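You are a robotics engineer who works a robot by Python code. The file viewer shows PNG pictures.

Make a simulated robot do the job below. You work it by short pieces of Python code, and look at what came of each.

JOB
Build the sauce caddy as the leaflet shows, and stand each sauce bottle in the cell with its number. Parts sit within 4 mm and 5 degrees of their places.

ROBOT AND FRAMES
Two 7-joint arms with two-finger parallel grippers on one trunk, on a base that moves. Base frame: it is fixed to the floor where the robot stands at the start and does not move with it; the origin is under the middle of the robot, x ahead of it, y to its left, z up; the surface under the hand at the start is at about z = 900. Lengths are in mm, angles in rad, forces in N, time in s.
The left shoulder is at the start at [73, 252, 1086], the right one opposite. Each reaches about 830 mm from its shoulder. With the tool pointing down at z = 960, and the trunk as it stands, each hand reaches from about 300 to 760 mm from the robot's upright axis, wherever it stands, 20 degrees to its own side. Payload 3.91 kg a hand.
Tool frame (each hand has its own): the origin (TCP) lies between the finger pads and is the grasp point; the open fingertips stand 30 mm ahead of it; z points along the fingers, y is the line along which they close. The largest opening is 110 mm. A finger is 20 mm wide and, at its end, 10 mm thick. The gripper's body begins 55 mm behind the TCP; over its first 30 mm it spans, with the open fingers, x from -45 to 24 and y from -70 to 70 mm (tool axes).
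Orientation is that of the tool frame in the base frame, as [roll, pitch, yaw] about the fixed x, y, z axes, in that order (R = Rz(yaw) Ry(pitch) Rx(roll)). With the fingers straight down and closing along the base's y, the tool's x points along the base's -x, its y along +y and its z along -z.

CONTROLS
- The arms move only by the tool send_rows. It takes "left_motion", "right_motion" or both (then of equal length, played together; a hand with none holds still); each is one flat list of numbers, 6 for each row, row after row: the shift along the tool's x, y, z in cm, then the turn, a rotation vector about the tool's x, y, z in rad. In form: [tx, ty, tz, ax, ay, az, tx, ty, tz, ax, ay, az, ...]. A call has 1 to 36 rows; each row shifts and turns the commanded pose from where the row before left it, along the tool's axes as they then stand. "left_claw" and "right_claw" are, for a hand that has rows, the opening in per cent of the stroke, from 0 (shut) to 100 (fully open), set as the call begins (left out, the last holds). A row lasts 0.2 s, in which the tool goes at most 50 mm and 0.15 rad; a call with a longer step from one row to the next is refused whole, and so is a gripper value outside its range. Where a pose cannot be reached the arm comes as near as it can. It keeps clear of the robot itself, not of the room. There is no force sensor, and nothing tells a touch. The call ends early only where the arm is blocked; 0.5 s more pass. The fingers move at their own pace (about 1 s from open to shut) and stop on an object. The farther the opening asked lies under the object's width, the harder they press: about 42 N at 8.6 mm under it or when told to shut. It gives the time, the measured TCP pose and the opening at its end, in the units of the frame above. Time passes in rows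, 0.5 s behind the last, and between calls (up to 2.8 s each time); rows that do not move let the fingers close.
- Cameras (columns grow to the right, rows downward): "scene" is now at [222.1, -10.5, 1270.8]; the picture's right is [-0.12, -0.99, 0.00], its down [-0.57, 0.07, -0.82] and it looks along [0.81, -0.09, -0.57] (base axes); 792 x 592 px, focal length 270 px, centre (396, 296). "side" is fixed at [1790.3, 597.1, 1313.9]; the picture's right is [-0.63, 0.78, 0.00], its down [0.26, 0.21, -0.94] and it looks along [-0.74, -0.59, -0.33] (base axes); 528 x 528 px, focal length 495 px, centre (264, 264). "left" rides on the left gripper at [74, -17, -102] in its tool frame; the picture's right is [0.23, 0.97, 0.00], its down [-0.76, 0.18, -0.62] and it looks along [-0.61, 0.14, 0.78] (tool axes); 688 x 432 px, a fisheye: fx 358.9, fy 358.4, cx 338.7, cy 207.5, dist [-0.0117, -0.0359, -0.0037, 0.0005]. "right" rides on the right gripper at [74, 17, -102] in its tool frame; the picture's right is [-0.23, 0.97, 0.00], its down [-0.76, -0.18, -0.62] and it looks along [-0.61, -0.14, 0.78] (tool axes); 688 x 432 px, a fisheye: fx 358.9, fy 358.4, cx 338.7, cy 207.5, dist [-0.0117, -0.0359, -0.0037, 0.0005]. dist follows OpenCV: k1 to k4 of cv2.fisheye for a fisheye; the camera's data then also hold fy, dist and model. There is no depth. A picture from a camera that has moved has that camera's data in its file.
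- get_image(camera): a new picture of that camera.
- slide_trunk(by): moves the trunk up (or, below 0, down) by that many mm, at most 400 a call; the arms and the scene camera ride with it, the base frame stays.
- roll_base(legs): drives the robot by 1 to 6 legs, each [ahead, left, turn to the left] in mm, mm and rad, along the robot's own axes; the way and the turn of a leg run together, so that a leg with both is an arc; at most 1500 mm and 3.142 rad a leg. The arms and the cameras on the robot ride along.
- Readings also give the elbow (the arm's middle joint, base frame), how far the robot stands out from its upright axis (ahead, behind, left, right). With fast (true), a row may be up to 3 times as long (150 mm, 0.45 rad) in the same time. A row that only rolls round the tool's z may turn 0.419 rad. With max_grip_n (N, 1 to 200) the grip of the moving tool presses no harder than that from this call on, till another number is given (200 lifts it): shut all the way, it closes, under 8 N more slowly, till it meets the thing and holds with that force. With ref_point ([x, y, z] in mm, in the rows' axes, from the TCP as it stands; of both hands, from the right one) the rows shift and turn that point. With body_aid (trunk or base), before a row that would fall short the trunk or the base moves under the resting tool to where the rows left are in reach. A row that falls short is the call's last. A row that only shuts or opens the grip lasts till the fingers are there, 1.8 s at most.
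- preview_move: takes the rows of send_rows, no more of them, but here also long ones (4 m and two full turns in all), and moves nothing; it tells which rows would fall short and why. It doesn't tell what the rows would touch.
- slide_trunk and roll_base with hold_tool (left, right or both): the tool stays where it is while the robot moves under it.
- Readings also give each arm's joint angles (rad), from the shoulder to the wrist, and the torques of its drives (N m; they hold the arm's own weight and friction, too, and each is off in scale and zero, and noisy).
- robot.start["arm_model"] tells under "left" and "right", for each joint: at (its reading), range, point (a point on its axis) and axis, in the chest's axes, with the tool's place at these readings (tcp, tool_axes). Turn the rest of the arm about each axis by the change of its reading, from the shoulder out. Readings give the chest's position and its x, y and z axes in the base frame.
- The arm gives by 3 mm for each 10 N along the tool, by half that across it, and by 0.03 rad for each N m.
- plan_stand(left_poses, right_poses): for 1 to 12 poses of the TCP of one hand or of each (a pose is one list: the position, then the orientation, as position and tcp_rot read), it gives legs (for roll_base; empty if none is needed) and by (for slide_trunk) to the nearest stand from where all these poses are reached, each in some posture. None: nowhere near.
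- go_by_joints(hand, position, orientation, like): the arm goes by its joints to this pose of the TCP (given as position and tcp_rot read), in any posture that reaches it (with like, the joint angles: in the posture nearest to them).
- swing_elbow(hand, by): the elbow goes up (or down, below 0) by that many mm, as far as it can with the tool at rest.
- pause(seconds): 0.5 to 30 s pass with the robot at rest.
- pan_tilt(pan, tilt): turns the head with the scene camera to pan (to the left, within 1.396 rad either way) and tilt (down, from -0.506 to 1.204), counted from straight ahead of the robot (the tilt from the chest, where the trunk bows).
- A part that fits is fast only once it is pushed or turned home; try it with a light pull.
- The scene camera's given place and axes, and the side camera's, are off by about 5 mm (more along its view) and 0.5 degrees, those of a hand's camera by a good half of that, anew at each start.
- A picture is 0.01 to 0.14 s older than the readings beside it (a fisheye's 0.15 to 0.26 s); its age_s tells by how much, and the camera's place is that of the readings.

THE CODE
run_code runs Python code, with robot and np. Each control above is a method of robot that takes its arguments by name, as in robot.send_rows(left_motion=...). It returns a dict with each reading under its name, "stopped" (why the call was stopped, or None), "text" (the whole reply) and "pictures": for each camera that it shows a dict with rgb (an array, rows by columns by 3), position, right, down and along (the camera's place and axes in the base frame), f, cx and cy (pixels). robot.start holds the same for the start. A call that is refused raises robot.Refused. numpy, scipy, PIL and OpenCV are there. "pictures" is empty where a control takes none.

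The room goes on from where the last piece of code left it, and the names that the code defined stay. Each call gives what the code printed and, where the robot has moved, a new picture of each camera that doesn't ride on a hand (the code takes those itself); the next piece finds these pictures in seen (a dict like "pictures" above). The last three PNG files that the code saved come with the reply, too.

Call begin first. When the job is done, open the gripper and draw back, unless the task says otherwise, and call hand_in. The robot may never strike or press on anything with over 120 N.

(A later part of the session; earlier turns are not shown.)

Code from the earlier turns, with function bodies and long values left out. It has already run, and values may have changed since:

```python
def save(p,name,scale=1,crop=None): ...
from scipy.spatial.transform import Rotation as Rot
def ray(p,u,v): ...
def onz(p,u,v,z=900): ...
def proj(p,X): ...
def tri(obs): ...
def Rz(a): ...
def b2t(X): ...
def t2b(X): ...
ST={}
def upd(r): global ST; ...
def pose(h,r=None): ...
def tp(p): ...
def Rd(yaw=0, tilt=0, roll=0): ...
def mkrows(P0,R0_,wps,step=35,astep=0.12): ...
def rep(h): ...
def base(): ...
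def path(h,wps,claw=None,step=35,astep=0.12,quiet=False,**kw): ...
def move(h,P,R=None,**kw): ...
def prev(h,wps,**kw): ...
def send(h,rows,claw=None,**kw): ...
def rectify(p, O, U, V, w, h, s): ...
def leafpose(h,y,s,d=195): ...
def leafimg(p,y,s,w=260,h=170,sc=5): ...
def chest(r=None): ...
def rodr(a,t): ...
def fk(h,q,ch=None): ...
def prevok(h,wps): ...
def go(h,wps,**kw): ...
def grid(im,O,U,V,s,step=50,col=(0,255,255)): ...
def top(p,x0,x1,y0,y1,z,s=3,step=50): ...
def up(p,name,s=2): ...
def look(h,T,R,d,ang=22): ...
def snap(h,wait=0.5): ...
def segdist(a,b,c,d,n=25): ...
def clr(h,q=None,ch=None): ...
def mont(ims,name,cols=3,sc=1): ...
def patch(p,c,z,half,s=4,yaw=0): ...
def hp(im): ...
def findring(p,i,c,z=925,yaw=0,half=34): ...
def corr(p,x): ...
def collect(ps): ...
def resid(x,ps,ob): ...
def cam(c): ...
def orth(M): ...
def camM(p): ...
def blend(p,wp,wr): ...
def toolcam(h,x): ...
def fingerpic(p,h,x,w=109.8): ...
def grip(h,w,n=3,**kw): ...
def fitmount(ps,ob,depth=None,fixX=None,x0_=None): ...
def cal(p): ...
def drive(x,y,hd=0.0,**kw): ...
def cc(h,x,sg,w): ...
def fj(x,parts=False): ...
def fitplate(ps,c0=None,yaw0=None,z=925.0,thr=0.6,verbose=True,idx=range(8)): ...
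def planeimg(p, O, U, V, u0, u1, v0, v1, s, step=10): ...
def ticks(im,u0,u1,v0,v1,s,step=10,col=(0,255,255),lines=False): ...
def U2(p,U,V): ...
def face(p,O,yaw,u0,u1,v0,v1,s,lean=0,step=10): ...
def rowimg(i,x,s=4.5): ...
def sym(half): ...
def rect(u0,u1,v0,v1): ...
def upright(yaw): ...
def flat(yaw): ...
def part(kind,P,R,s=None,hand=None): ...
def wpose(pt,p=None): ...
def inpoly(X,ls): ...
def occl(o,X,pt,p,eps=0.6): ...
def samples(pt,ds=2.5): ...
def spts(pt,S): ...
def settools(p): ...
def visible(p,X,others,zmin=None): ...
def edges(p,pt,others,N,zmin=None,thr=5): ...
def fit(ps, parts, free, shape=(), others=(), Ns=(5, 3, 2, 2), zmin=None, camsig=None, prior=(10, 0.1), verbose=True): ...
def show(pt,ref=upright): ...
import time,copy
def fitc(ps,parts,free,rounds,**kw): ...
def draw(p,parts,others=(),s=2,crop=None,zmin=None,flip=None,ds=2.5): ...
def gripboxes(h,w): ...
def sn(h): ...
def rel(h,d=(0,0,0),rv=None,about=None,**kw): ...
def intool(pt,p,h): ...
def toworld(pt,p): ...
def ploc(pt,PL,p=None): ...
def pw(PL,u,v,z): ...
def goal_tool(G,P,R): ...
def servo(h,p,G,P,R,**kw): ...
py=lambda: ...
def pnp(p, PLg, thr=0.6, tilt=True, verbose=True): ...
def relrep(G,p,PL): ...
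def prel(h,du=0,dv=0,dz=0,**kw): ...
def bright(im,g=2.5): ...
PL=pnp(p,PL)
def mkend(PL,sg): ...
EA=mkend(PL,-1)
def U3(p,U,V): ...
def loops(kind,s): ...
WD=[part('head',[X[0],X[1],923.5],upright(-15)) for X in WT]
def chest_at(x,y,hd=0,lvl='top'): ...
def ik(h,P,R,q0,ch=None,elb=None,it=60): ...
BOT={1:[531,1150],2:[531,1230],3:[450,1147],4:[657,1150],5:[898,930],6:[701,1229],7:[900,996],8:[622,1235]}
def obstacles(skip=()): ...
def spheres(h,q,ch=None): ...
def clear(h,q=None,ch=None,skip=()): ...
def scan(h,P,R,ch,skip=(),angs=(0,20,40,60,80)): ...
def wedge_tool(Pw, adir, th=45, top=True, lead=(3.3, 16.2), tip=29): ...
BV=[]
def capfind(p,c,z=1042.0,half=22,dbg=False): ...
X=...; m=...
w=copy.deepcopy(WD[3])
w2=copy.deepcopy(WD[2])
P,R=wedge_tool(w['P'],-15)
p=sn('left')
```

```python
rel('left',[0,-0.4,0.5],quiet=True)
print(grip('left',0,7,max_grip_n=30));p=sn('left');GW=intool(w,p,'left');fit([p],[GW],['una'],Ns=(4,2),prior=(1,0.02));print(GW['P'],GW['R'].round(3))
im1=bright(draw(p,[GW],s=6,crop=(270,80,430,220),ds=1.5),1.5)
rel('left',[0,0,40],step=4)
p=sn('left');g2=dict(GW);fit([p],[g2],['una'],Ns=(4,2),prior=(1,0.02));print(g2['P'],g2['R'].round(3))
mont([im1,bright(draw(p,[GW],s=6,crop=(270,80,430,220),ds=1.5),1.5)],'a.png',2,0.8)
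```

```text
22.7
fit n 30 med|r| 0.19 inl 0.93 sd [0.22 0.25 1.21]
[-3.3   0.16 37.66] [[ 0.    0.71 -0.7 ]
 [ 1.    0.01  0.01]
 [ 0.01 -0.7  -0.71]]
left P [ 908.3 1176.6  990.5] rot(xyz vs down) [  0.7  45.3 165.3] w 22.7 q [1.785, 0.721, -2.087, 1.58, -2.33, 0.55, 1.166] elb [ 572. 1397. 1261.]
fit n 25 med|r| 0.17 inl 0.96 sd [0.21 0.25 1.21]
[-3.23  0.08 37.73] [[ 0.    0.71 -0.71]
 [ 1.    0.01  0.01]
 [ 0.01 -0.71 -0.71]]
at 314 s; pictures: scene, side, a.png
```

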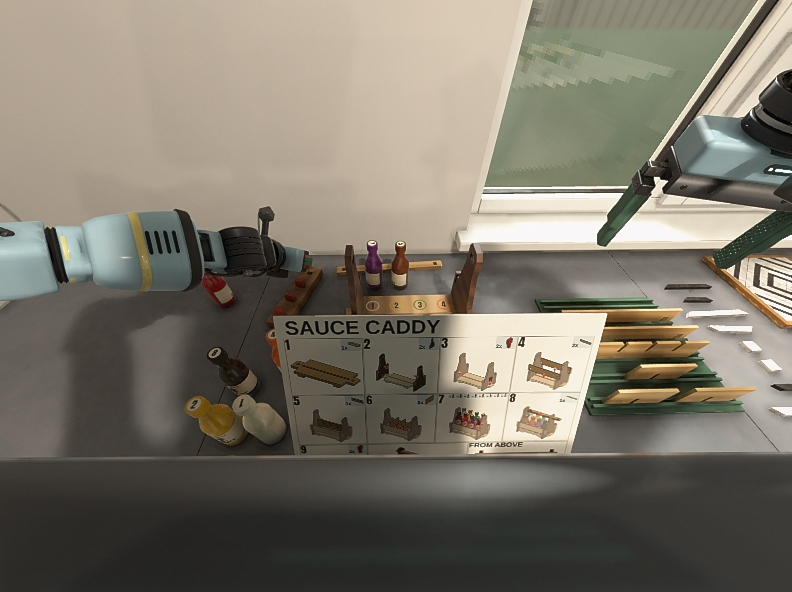

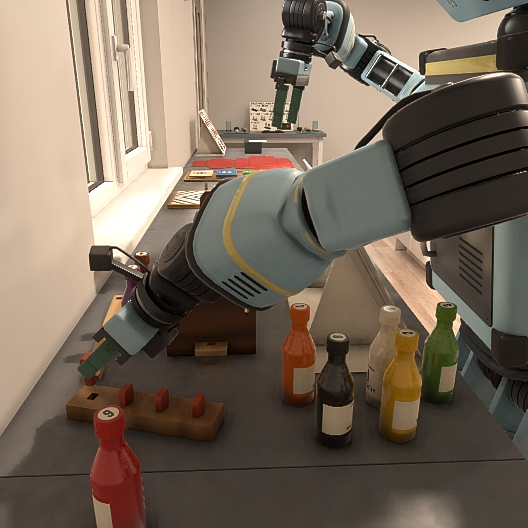

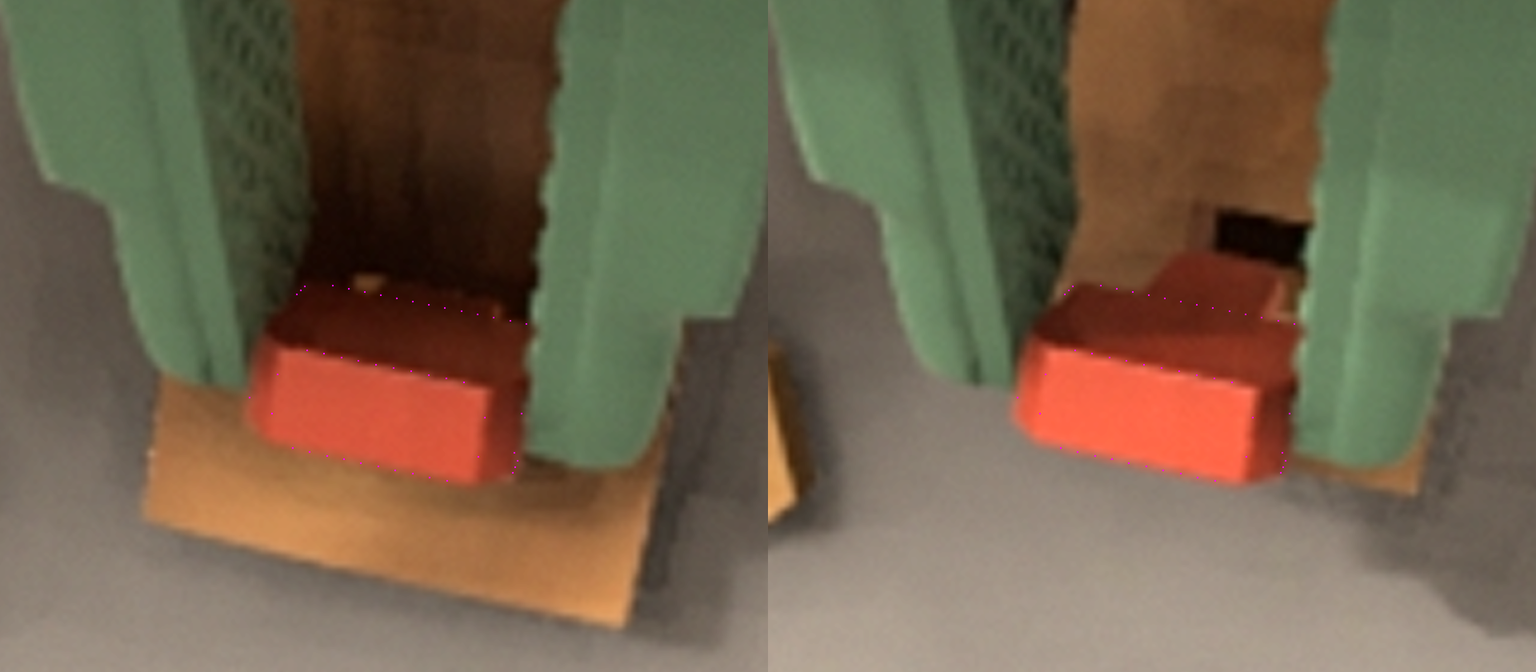

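```python
Pw,Rw=wpose(GW,p)
im=ticks(bright(planeimg(p,Pw+Rw[:,2]*4.5,Rw[:,0],Rw[:,1],-20,20,-35,25,10),1.5),-20,20,-35,25,10,5,lines=True)
save(im,'a.png');save(seen['side']['rgb'][345:410,60:125],'b.png',10)
Pg,Rg=goal_tool(GW,pw(PL,-131.1-25,0,985),upright(py()-90));print(Pg,Rg[:,2])
P0,R0_=pose('left')
go('left',[(P0+[-15,0,70],None),([815,1130,1060],Rd(120,-45)),(Pg+[0,0,25],Rg)],step=20,astep=0.08);print(clear('left'))
p=sn('left');save(bright(draw(p,[GW,PL,EA],s=2),1.5),'c.png')
```

```text
[ 783.99 1083.41 1013.91] [ 0.   -0.71 -0.71]
left P [ 784.5 1081.6 1040.2] rot(xyz vs down) [ 1.3 45.1 91.4] w 22.7 q [1.655, 0.803, -1.726, 1.606, -0.93, 0.874, -1.056] elb [ 560. 1416. 1237.]
{'upper': (177, 2), 'fore': (116, 8), 'hand': (52, 4), 'cam': (70, 30)}
at 320 s; pictures: scene, side, a.png, b.png, c.png
```

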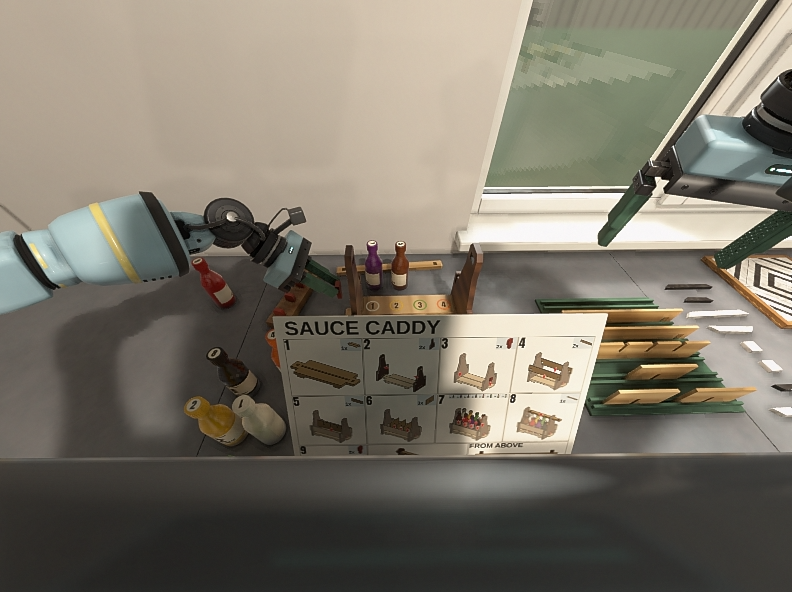

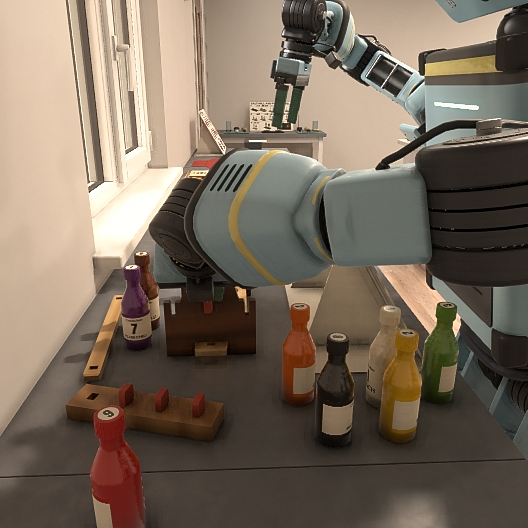

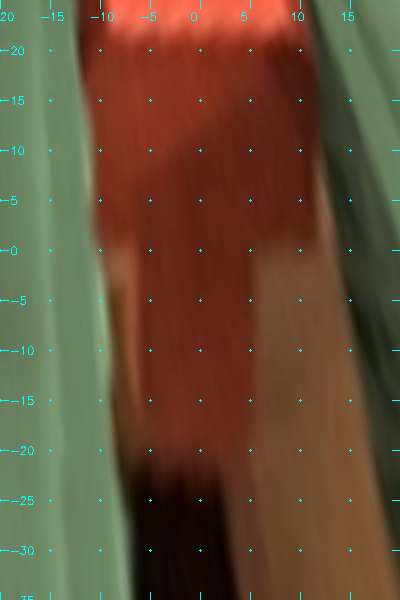

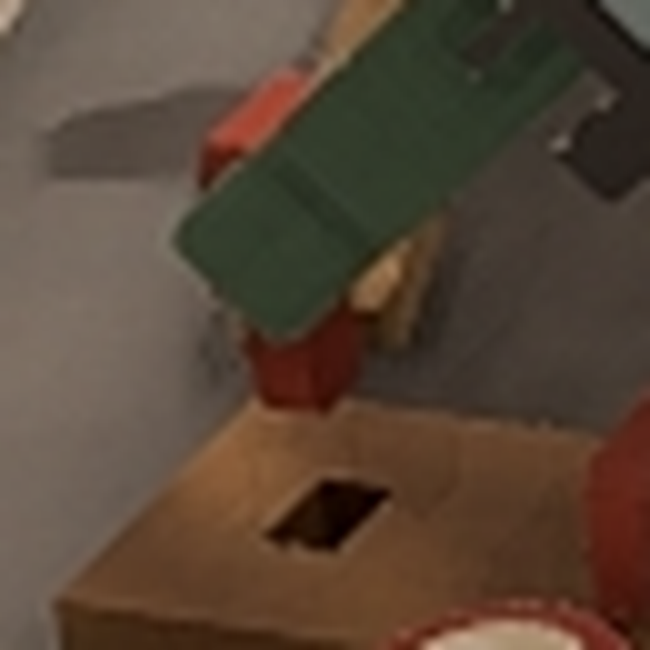

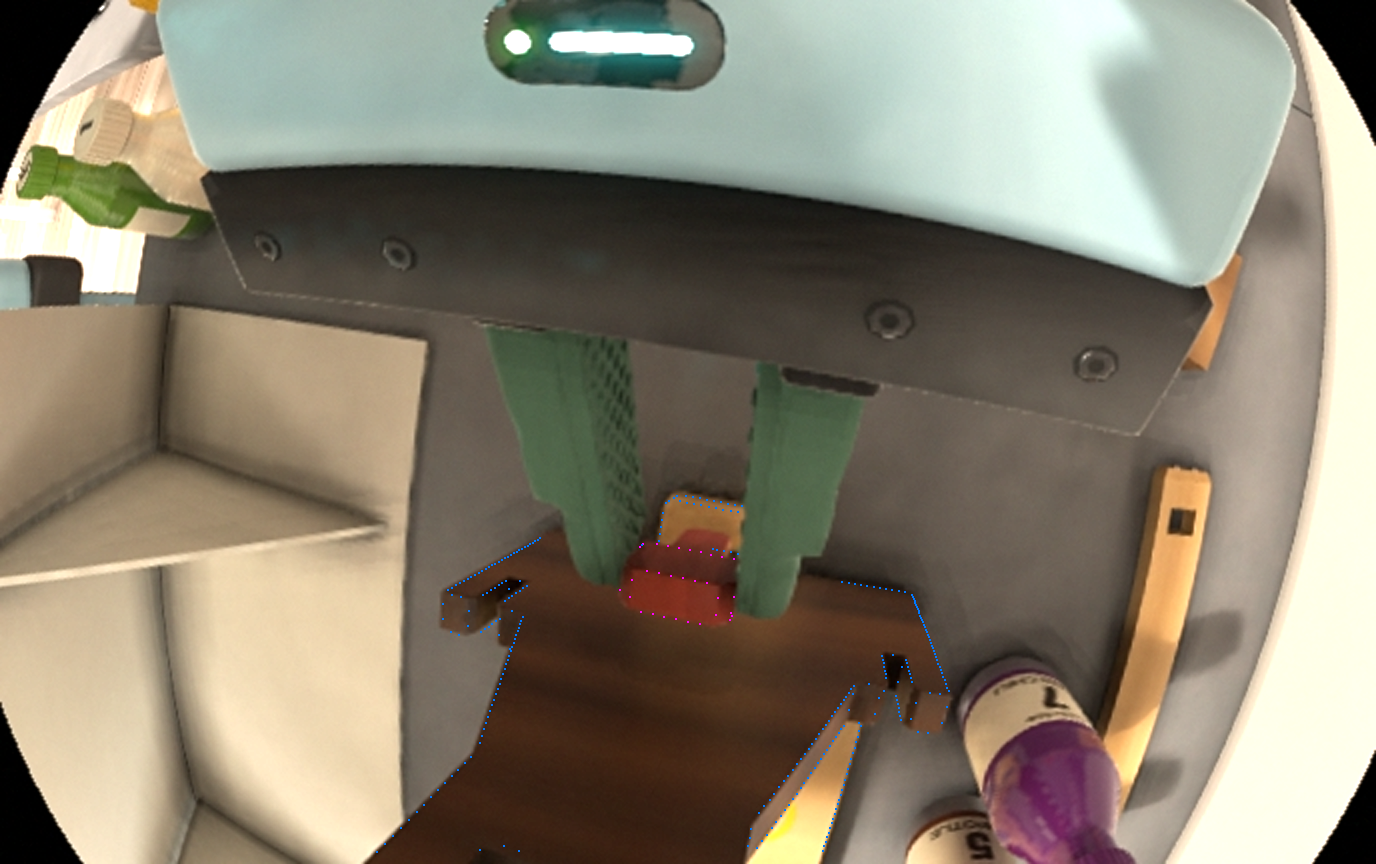

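```python
def square(G,axis):
    # make the part's gripped axis (0:u, 1:v, 2:n) exactly the tool's y
    R=G['R'];a=R[:,axis];t=np.array([0,np.sign(a[1]),0.]);w=np.cross(a,t)
    G['R']=Rot.from_rotvec(w/max(np.linalg.norm(w),1e-12)*np.arcsin(np.linalg.norm(w))).as_matrix()@R
square(GW,0);fit([p],[GW],['un'],Ns=(3,2),prior=(1,0.02));print(GW['P'])
def fitasm(p,PL,members,extra=(),free='uvc',Ns=(5,3,2),prior=(2,0.01),verbose=True):
    # rigid fit of the assembly (plate + members) in one or more pictures
    ps=p if isinstance(p,list) else [p];allm=[PL]+list(members)
    for N in Ns:
        E=[(q,pt,edges(q,pt,allm+list(extra),N)) for q in ps for pt in allm];E=[e for e in E if e[2] is not None]
        ii=['uvnabc'.index(c) for c in free];c0=PL['P'].copy();Rp=PL['R'].copy()
        def T(x):
            d=np.zeros(6);d[ii]=x;dR=Rot.from_rotvec(Rp@d[3:]/100).as_matrix();return dR,c0+Rp@d[:3]-dR@c0
        XS=[spts(pt,e[0])[0]@pt['R'].T+pt['P'] for q,pt,e in E]
        def f(x):
            dR,t=T(x);return np.concatenate([((np.atleast_2d(proj(q,X@dR.T+t))-e[1])*e[2]).sum(1)*e[3] for (q,pt,e),X in zip(E,XS)])
        x=np.zeros(len(ii));r0=f(x);J=np.stack([(f(0.01*np.eye(len(x))[i])-r0)/0.01 for i in range(len(x))],1)
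        pw_=np.array([1/prior[0] if c<3 else 1/(100*prior[1]) for c in ii]);c=max(0.35,N/5)
        for it in range(15):
            r=r0+J@x;w=1/(1+(r/c)**2);A=J.T@(J*w[:,None])+np.diag(pw_**2);x=-np.linalg.solve(A,J.T@(w*r0))
        dR,t=T(x)
        for pt in allm: pt['P']=dR@pt['P']+t;pt['R']=dR@pt['R']
    if verbose: print('asm',PL['P'].round(2),'yaw %.2f'%np.degrees(np.arctan2(PL['R'][0,0],-PL['R'][1,0])),'n',len(r),'med',np.median(abs(r)).round(2),'sd',np.sqrt(np.diag(np.linalg.inv(A))).round(2))
PL['P'][2]=919;EA=mkend(PL,-1);EB=mkend(PL,1)
fitasm(p,PL,[EA,EB],[GW]);relrep(GW,p,PL)
servo('left',p,GW,pw(PL,-131.1-16,0,958),upright(py()-90),step=10);print(clear('left'))
p=sn('left');fitasm(p,PL,[EA,EB],[GW],free='uvnc');relrep(GW,p,PL)
save(bright(draw(p,[GW,PL,EA],s=4,crop=(170,20,520,230)),1.5),'a.png')
```

```text
fit n 23 med|r| 0.12 inl 0.96 sd [0.27 0.2 ]
[-3.2   0.22 37.76]
asm [787.34 904.04 919.  ] yaw 1.37 n 275 med 0.2 sd [0.11 0.18 0.15]
in plate frame: u,v,z [-152.63    0.79 1011.12] | yaw -90.74  uz 0.82  lean 0.11
servo d [ -1.38  -5.5  -53.16] rv [-0.1  -0.83  0.74]
left P [ 783.2 1077.8  986.7] rot(xyz vs down) [-0.2 45.1 91.5] w 22.7 q [1.564, 0.775, -1.763, 1.569, -0.953, 0.77, -1.122] elb [ 558. 1408. 1212.]
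{'upper': (162, 2), 'fore': (80, 8), 'hand': (31, 4), 'cam': (47, 30)}
asm [787.39 905.4  919.19] yaw 1.49 n 235 med 0.27 sd [0.08 0.17 0.18 0.16]
in plate frame: u,v,z [-148.49    0.91  957.02] | yaw -89.97  uz -0.19  lean 0.12
at 322 s; pictures: scene, side, a.png
```

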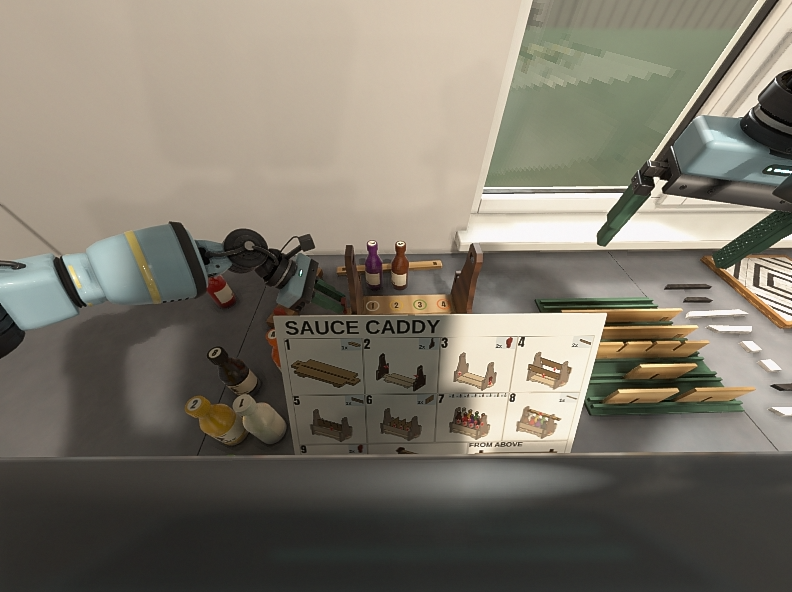

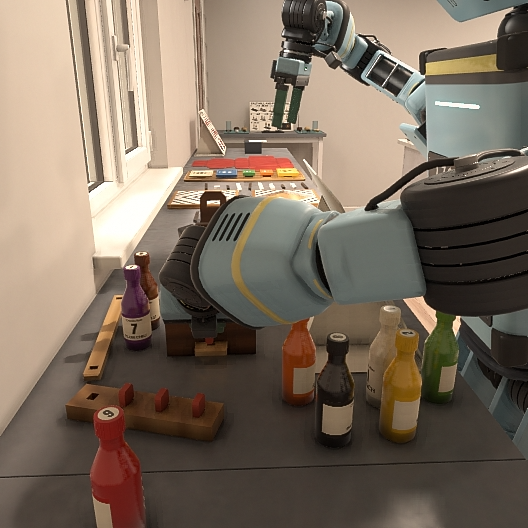

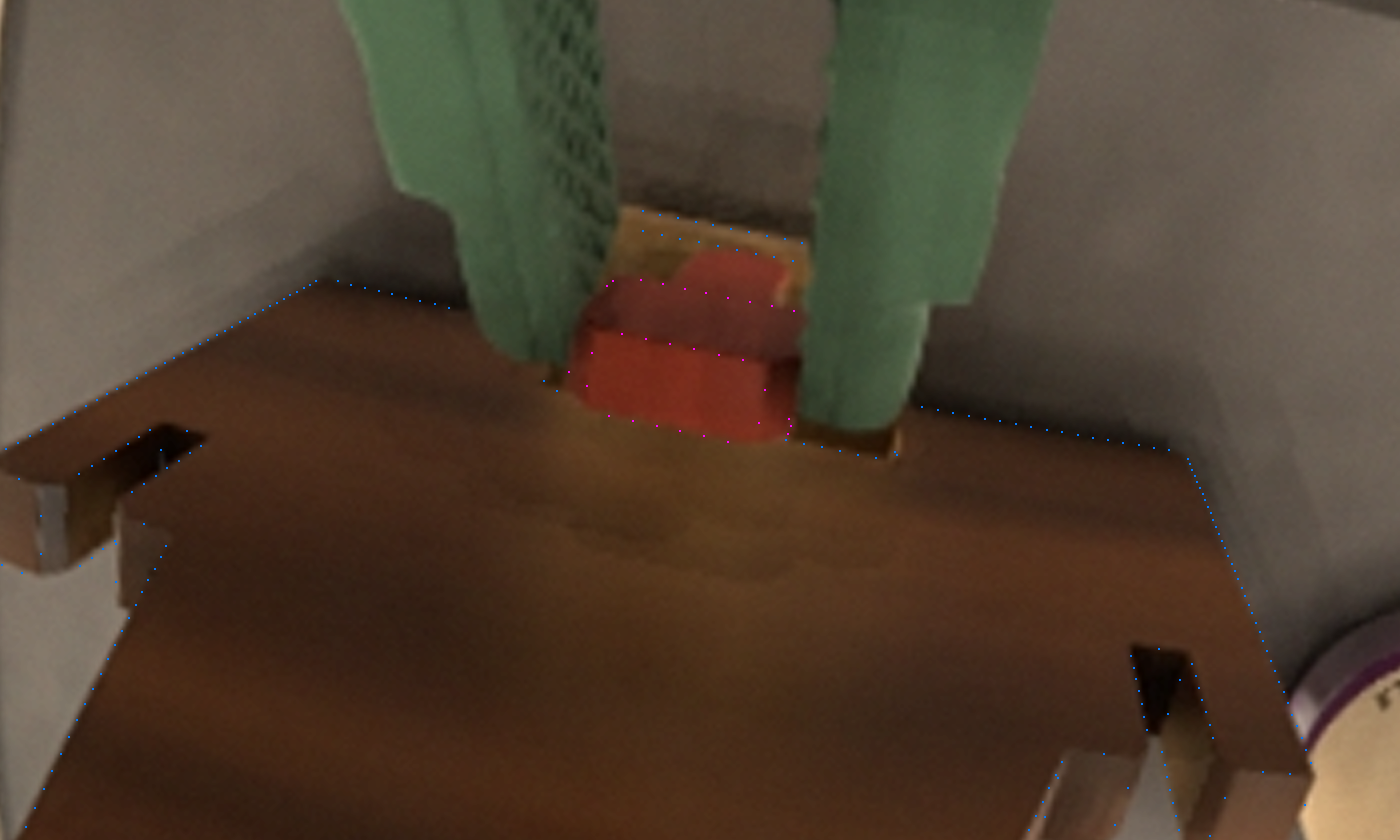

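```python
def wfix(h,G,tgt,tol=0.35,n=3,mem=None,free='uvnc',step=3):
    for i in range(n):
        p=sn(h);fitasm(p,PL,mem or [EA,EB],[G],free=free,Ns=(4,2),verbose=False);u=relrep(G,p,PL);d=np.array(tgt)-u
        if max(abs(d[:2]))<tol and abs(d[2])<1.0: break
        if i<n-1: prel(h,*d,step=step,quiet=True)
    return p,u
prel('left',14.5,-0.9,-5,step=3,quiet=True)
p,u=wfix('left',GW,[-131.1,0,950],n=4)
g2=dict(GW);fit([p],[g2],['una'],Ns=(3,2),prior=(1,0.02));print(g2['P'])
save(bright(draw(p,[GW,PL,EA],s=4,crop=(170,20,520,230)),1.5),'a.png');print(clear('left'))
```

```text
in plate frame: u,v,z [-133.21   -0.48  953.58] | yaw -90.41  uz -0.20  lean 0.08
in plate frame: u,v,z [-131.24   -0.28  949.02] | yaw -89.94  uz -0.17  lean 0.08
fit n 20 med|r| 0.17 inl 0.9 sd [0.23 0.33 1.47]
[-3.39  0.22 37.57]
{'upper': (155, 2), 'fore': (72, 8), 'hand': (32, 4), 'cam': (28, 30)}
at 325 s; pictures: scene, side, a.png
```

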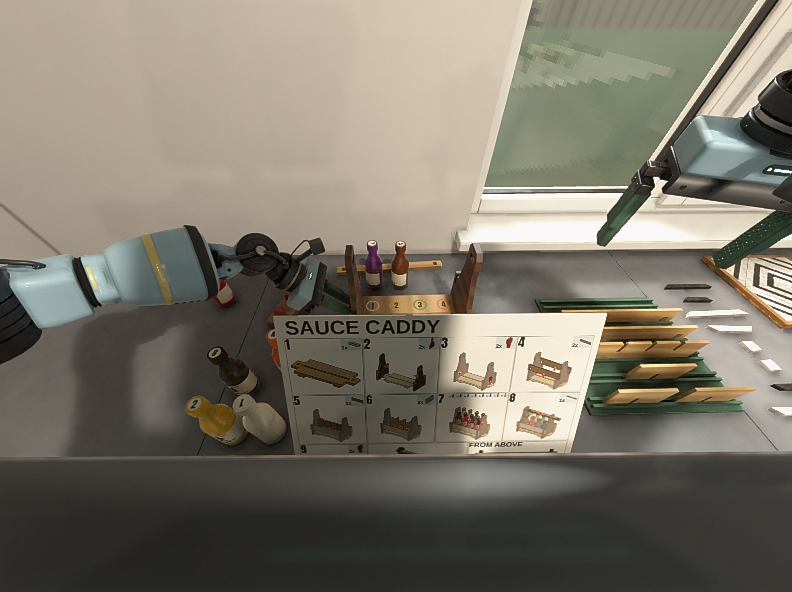

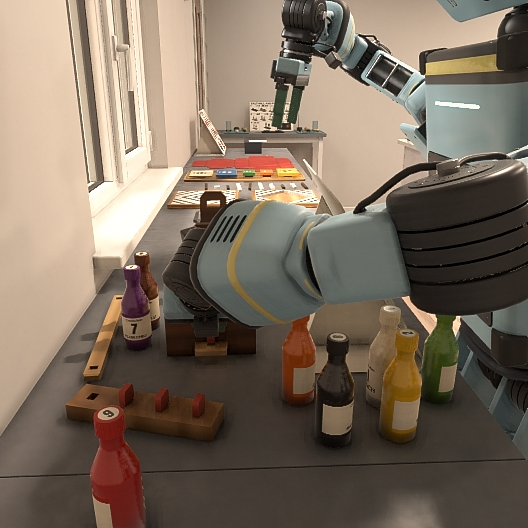

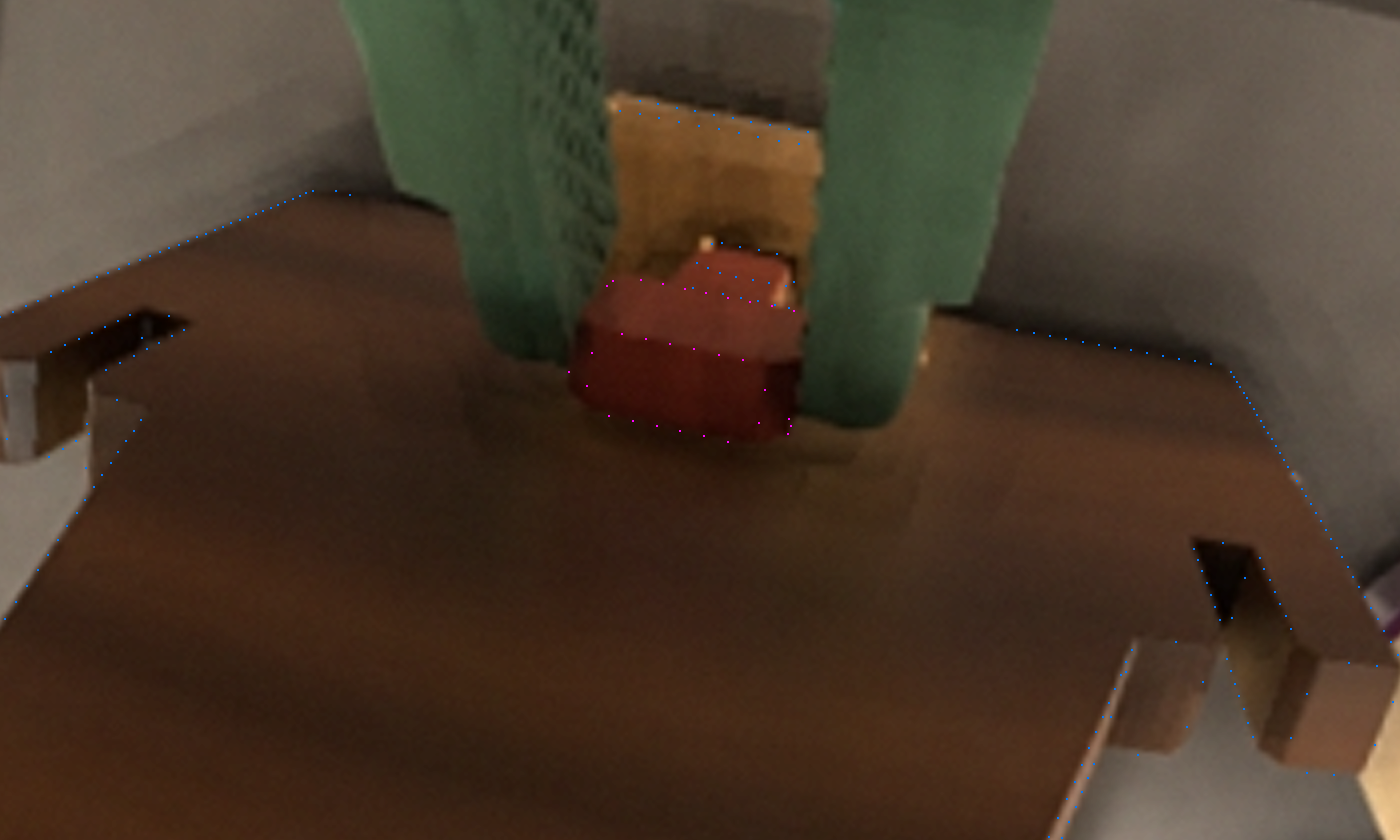

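```python
def wchk(h,G,mem=None,free='uvnc'):
    p=sn(h);fitasm(p,PL,mem or [EA,EB],[G],free=free,Ns=(4,2),verbose=False);u=relrep(G,p,PL)
    g2=dict(G);fit([p],[g2],['un'],Ns=(4,2),prior=(1,0.02),verbose=False);print('  slip',(g2['P']-G['P']).round(2));return p,u
prel('left',-0.1,0.2,-9,step=1.5,quiet=True);p,u=wchk('left',GW);ims=[bright(draw(p,[GW,PL,EA],s=4,crop=(250,70,450,230)),1.5)]
if u[2]<941.5:
    prel('left',0,0,-10,step=2,quiet=True);p,u=wchk('left',GW);ims.append(bright(draw(p,[GW,PL,EA],s=4,crop=(250,70,450,230)),1.5))
mont(ims,'a.png',2)
```

```text
in plate frame: u,v,z [-130.73    0.18  940.07] | yaw -89.99  uz -0.20  lean 0.09
  slip [-0.14 -0.14 -0.14]
in plate frame: u,v,z [-130.37    0.15  930.71] | yaw -89.98  uz -0.18  lean 0.02
  slip [-0.13  0.01 -0.13]
at 329 s; pictures: scene, side, a.png
```

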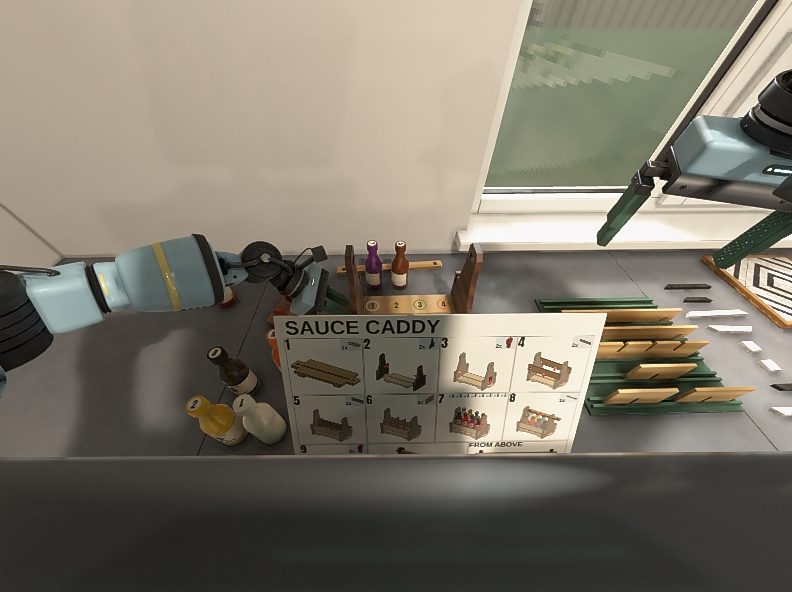

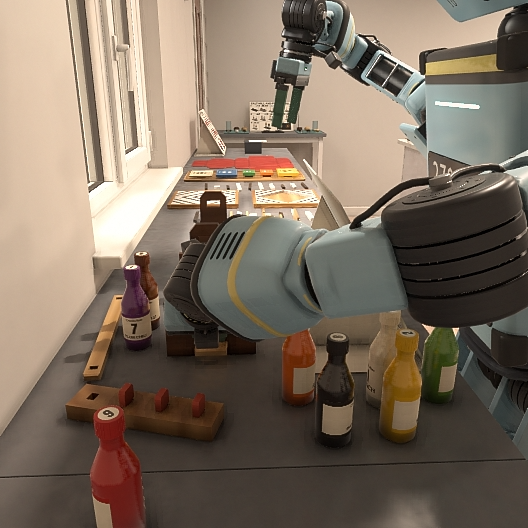

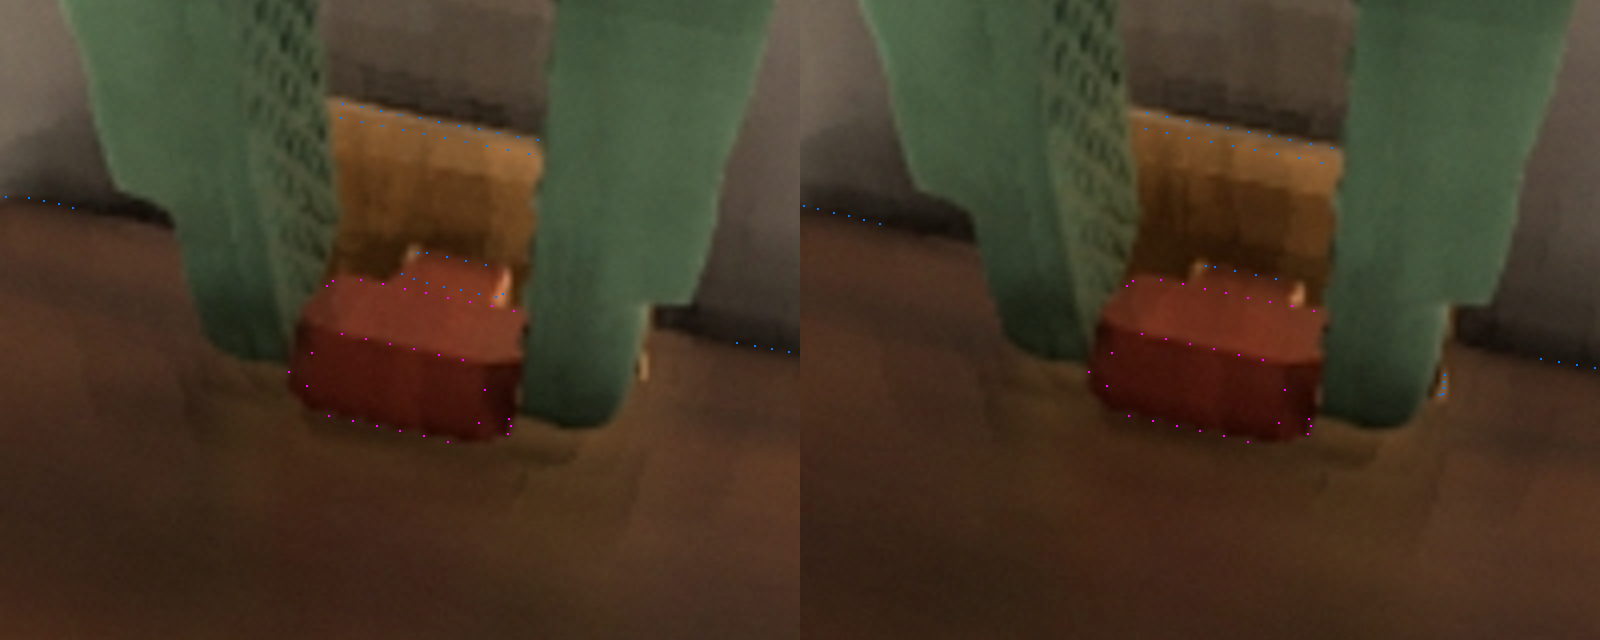

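```python
for dz in(-4,-1.5,-1.5):
    prel('left',-0.15,0,dz,step=1,quiet=True);p,u=wchk('left',GW);print(ST['left_joint torques'],p['tools']['left'][0])
save(bright(draw(p,[GW,PL,EA],s=4,crop=(170,20,520,230)),1.5),'a.png')
```

```text
in plate frame: u,v,z [-130.23    0.47  926.48] | yaw -89.89  uz -0.23  lean 0.05
  slip [-0.18 -0.03 -0.18]
[18.71, 1.4, 9.38, 0.05, 0.36, -0.34, 0.0] [ 783.28 1059.49  955.62]
in plate frame: u,v,z [-130.94    0.45  925.75] | yaw -89.86  uz -0.17  lean 0.03
  slip [-0.13 -0.   -0.13]
[18.47, 1.59, 9.14, -0.24, 0.22, -0.3, 0.01] [ 783.54 1059.98  954.64]
in plate frame: u,v,z [-130.99    0.54  923.95] | yaw -89.89  uz -0.24  lean -0.07
  slip [-0.18 -0.01 -0.18]
[17.77, 2.9, 8.62, -0.77, 0.07, -0.13, 0.0] [ 783.7  1060.78  953.2 ]
at 333 s; pictures: scene, side, a.png
```

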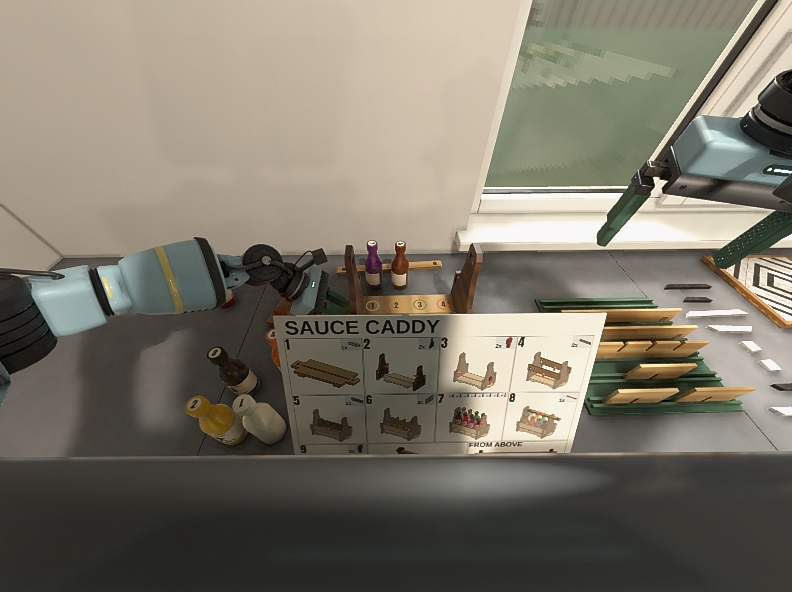

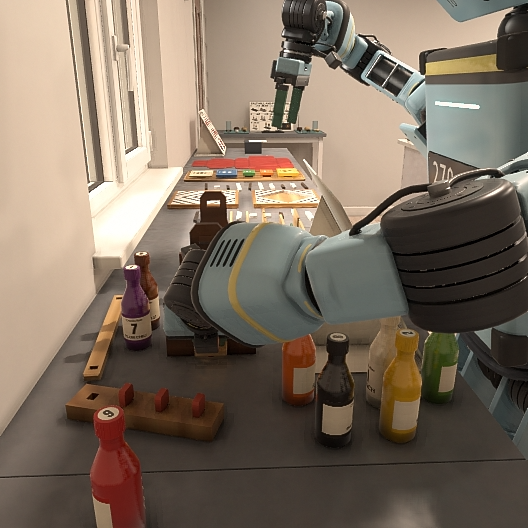

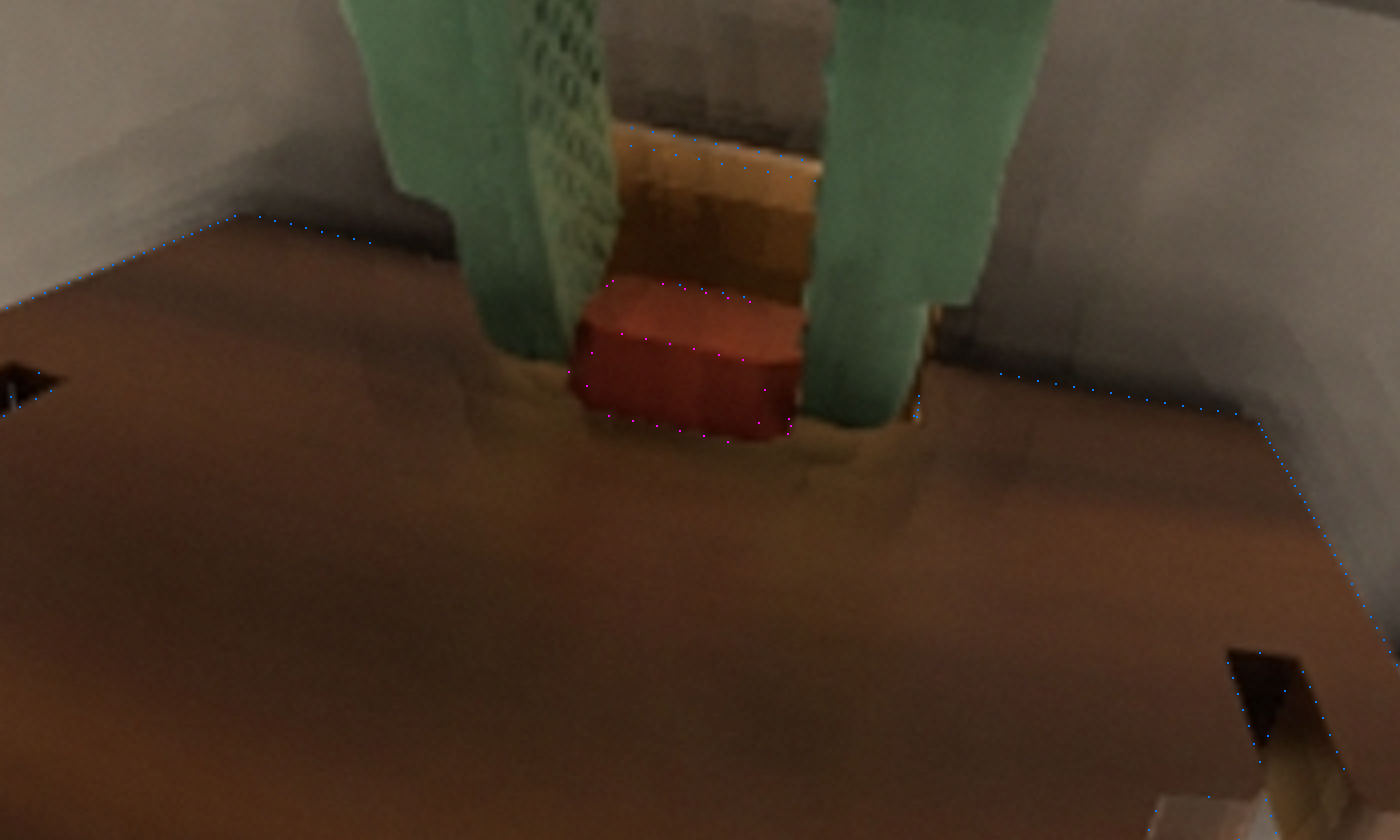

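```python
def force(h,t0,t1=None):
    t1=ST[h+'_joint torques'] if t1 is None else t1
    P,R,pts,axs=fk(h,ST[h+'_joint angles']);J=np.cross(axs,P+R[:,2]*30-pts)/1000
    w=np.array([1,1,1,1,4,4,4.]);return -np.linalg.lstsq(J*w[:,None],(np.array(t1)-np.array(t0))*w,rcond=None)[0].round(1)
t0=[18.71, 1.4, 9.38, 0.05, 0.36, -0.34, 0.0]
print(force('left',t0))
prel('left',0,0,-1.5,step=0.75,quiet=True);p,u=wchk('left',GW);print(force('left',t0))
prel('left',0,0,2.5,step=1,quiet=True);p,u=wchk('left',GW);print(force('left',t0))
prel('left',0,0,2.5,step=1,quiet=True);p,u=wchk('left',GW);print(force('left',t0))
```

```text
[ 0.  -2.4  1.2]
in plate frame: u,v,z [-131.11    0.68  923.88] | yaw -89.89  uz -0.06  lean -0.12
  slip [-0.21 -0.13 -0.21]
[-1.3 -2.3  2.8]
in plate frame: u,v,z [-130.99    0.58  924.79] | yaw -89.79  uz -0.21  lean 0.07
  slip [-0.17 -0.06 -0.17]
[-0.   0.2  0.1]
in plate frame: u,v,z [-131.07    0.52  927.02] | yaw -89.70  uz -0.21  lean 0.05
  slip [-0.13 -0.02 -0.13]
[-0.3 -0.2  0.8]
at 337 s; pictures: scene, side
```

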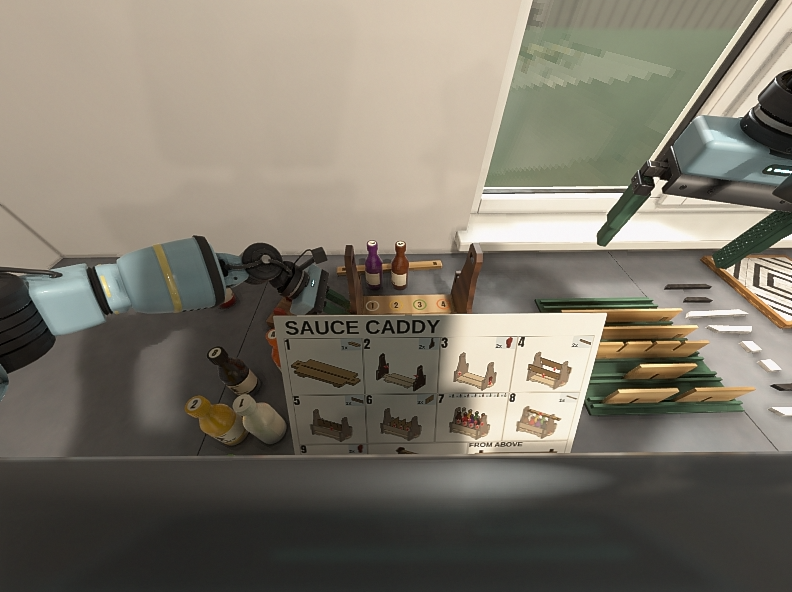

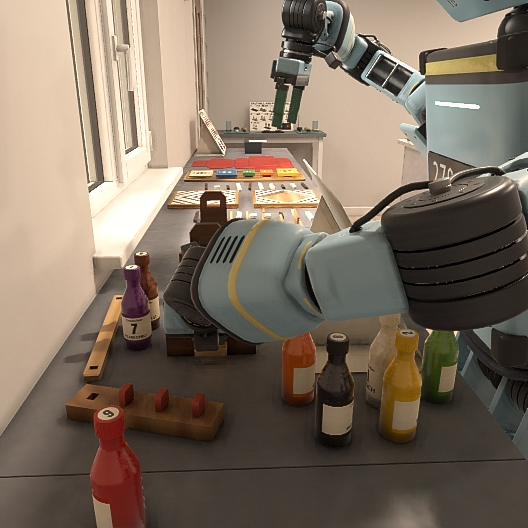

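```python
prel('left',0,0,-4.2,step=1,quiet=True);p,u=wchk('left',GW)
grip('left',34,4)
prel('left',-12,0,14,step=5,quiet=True);prel('left',-20,0,45,step=12,claw=45,quiet=True)
p=sn('left');fitasm(p,PL,[EA,EB],free='uvnc')
WA=part('head',pw(PL,-131.1,0,PL['P'][2]+6),upright(py()-90));fit([p],[WA],['un'],others=[EA],Ns=(4,2),prior=(2,0.02));relrep(WA,p,PL)
save(bright(draw(p,[WA,PL,EA],s=4,crop=(170,0,520,210)),1.5),'a.png')
```

```text
in plate frame: u,v,z [-131.      0.64  923.86] | yaw -89.74  uz -0.15  lean -0.12
  slip [-0.19 -0.07 -0.19]
asm [787.36 904.76 918.82] yaw 1.25 n 295 med 0.28 sd [0.1  0.19 0.21 0.17]
fit n 45 med|r| 0.42 inl 0.84 sd [0.23 0.24]
in plate frame: u,v,z [-131.3     1.27  925.  ] | yaw -90.00  uz 0.00  lean 0.00
at 343 s; pictures: scene, side, a.png
```

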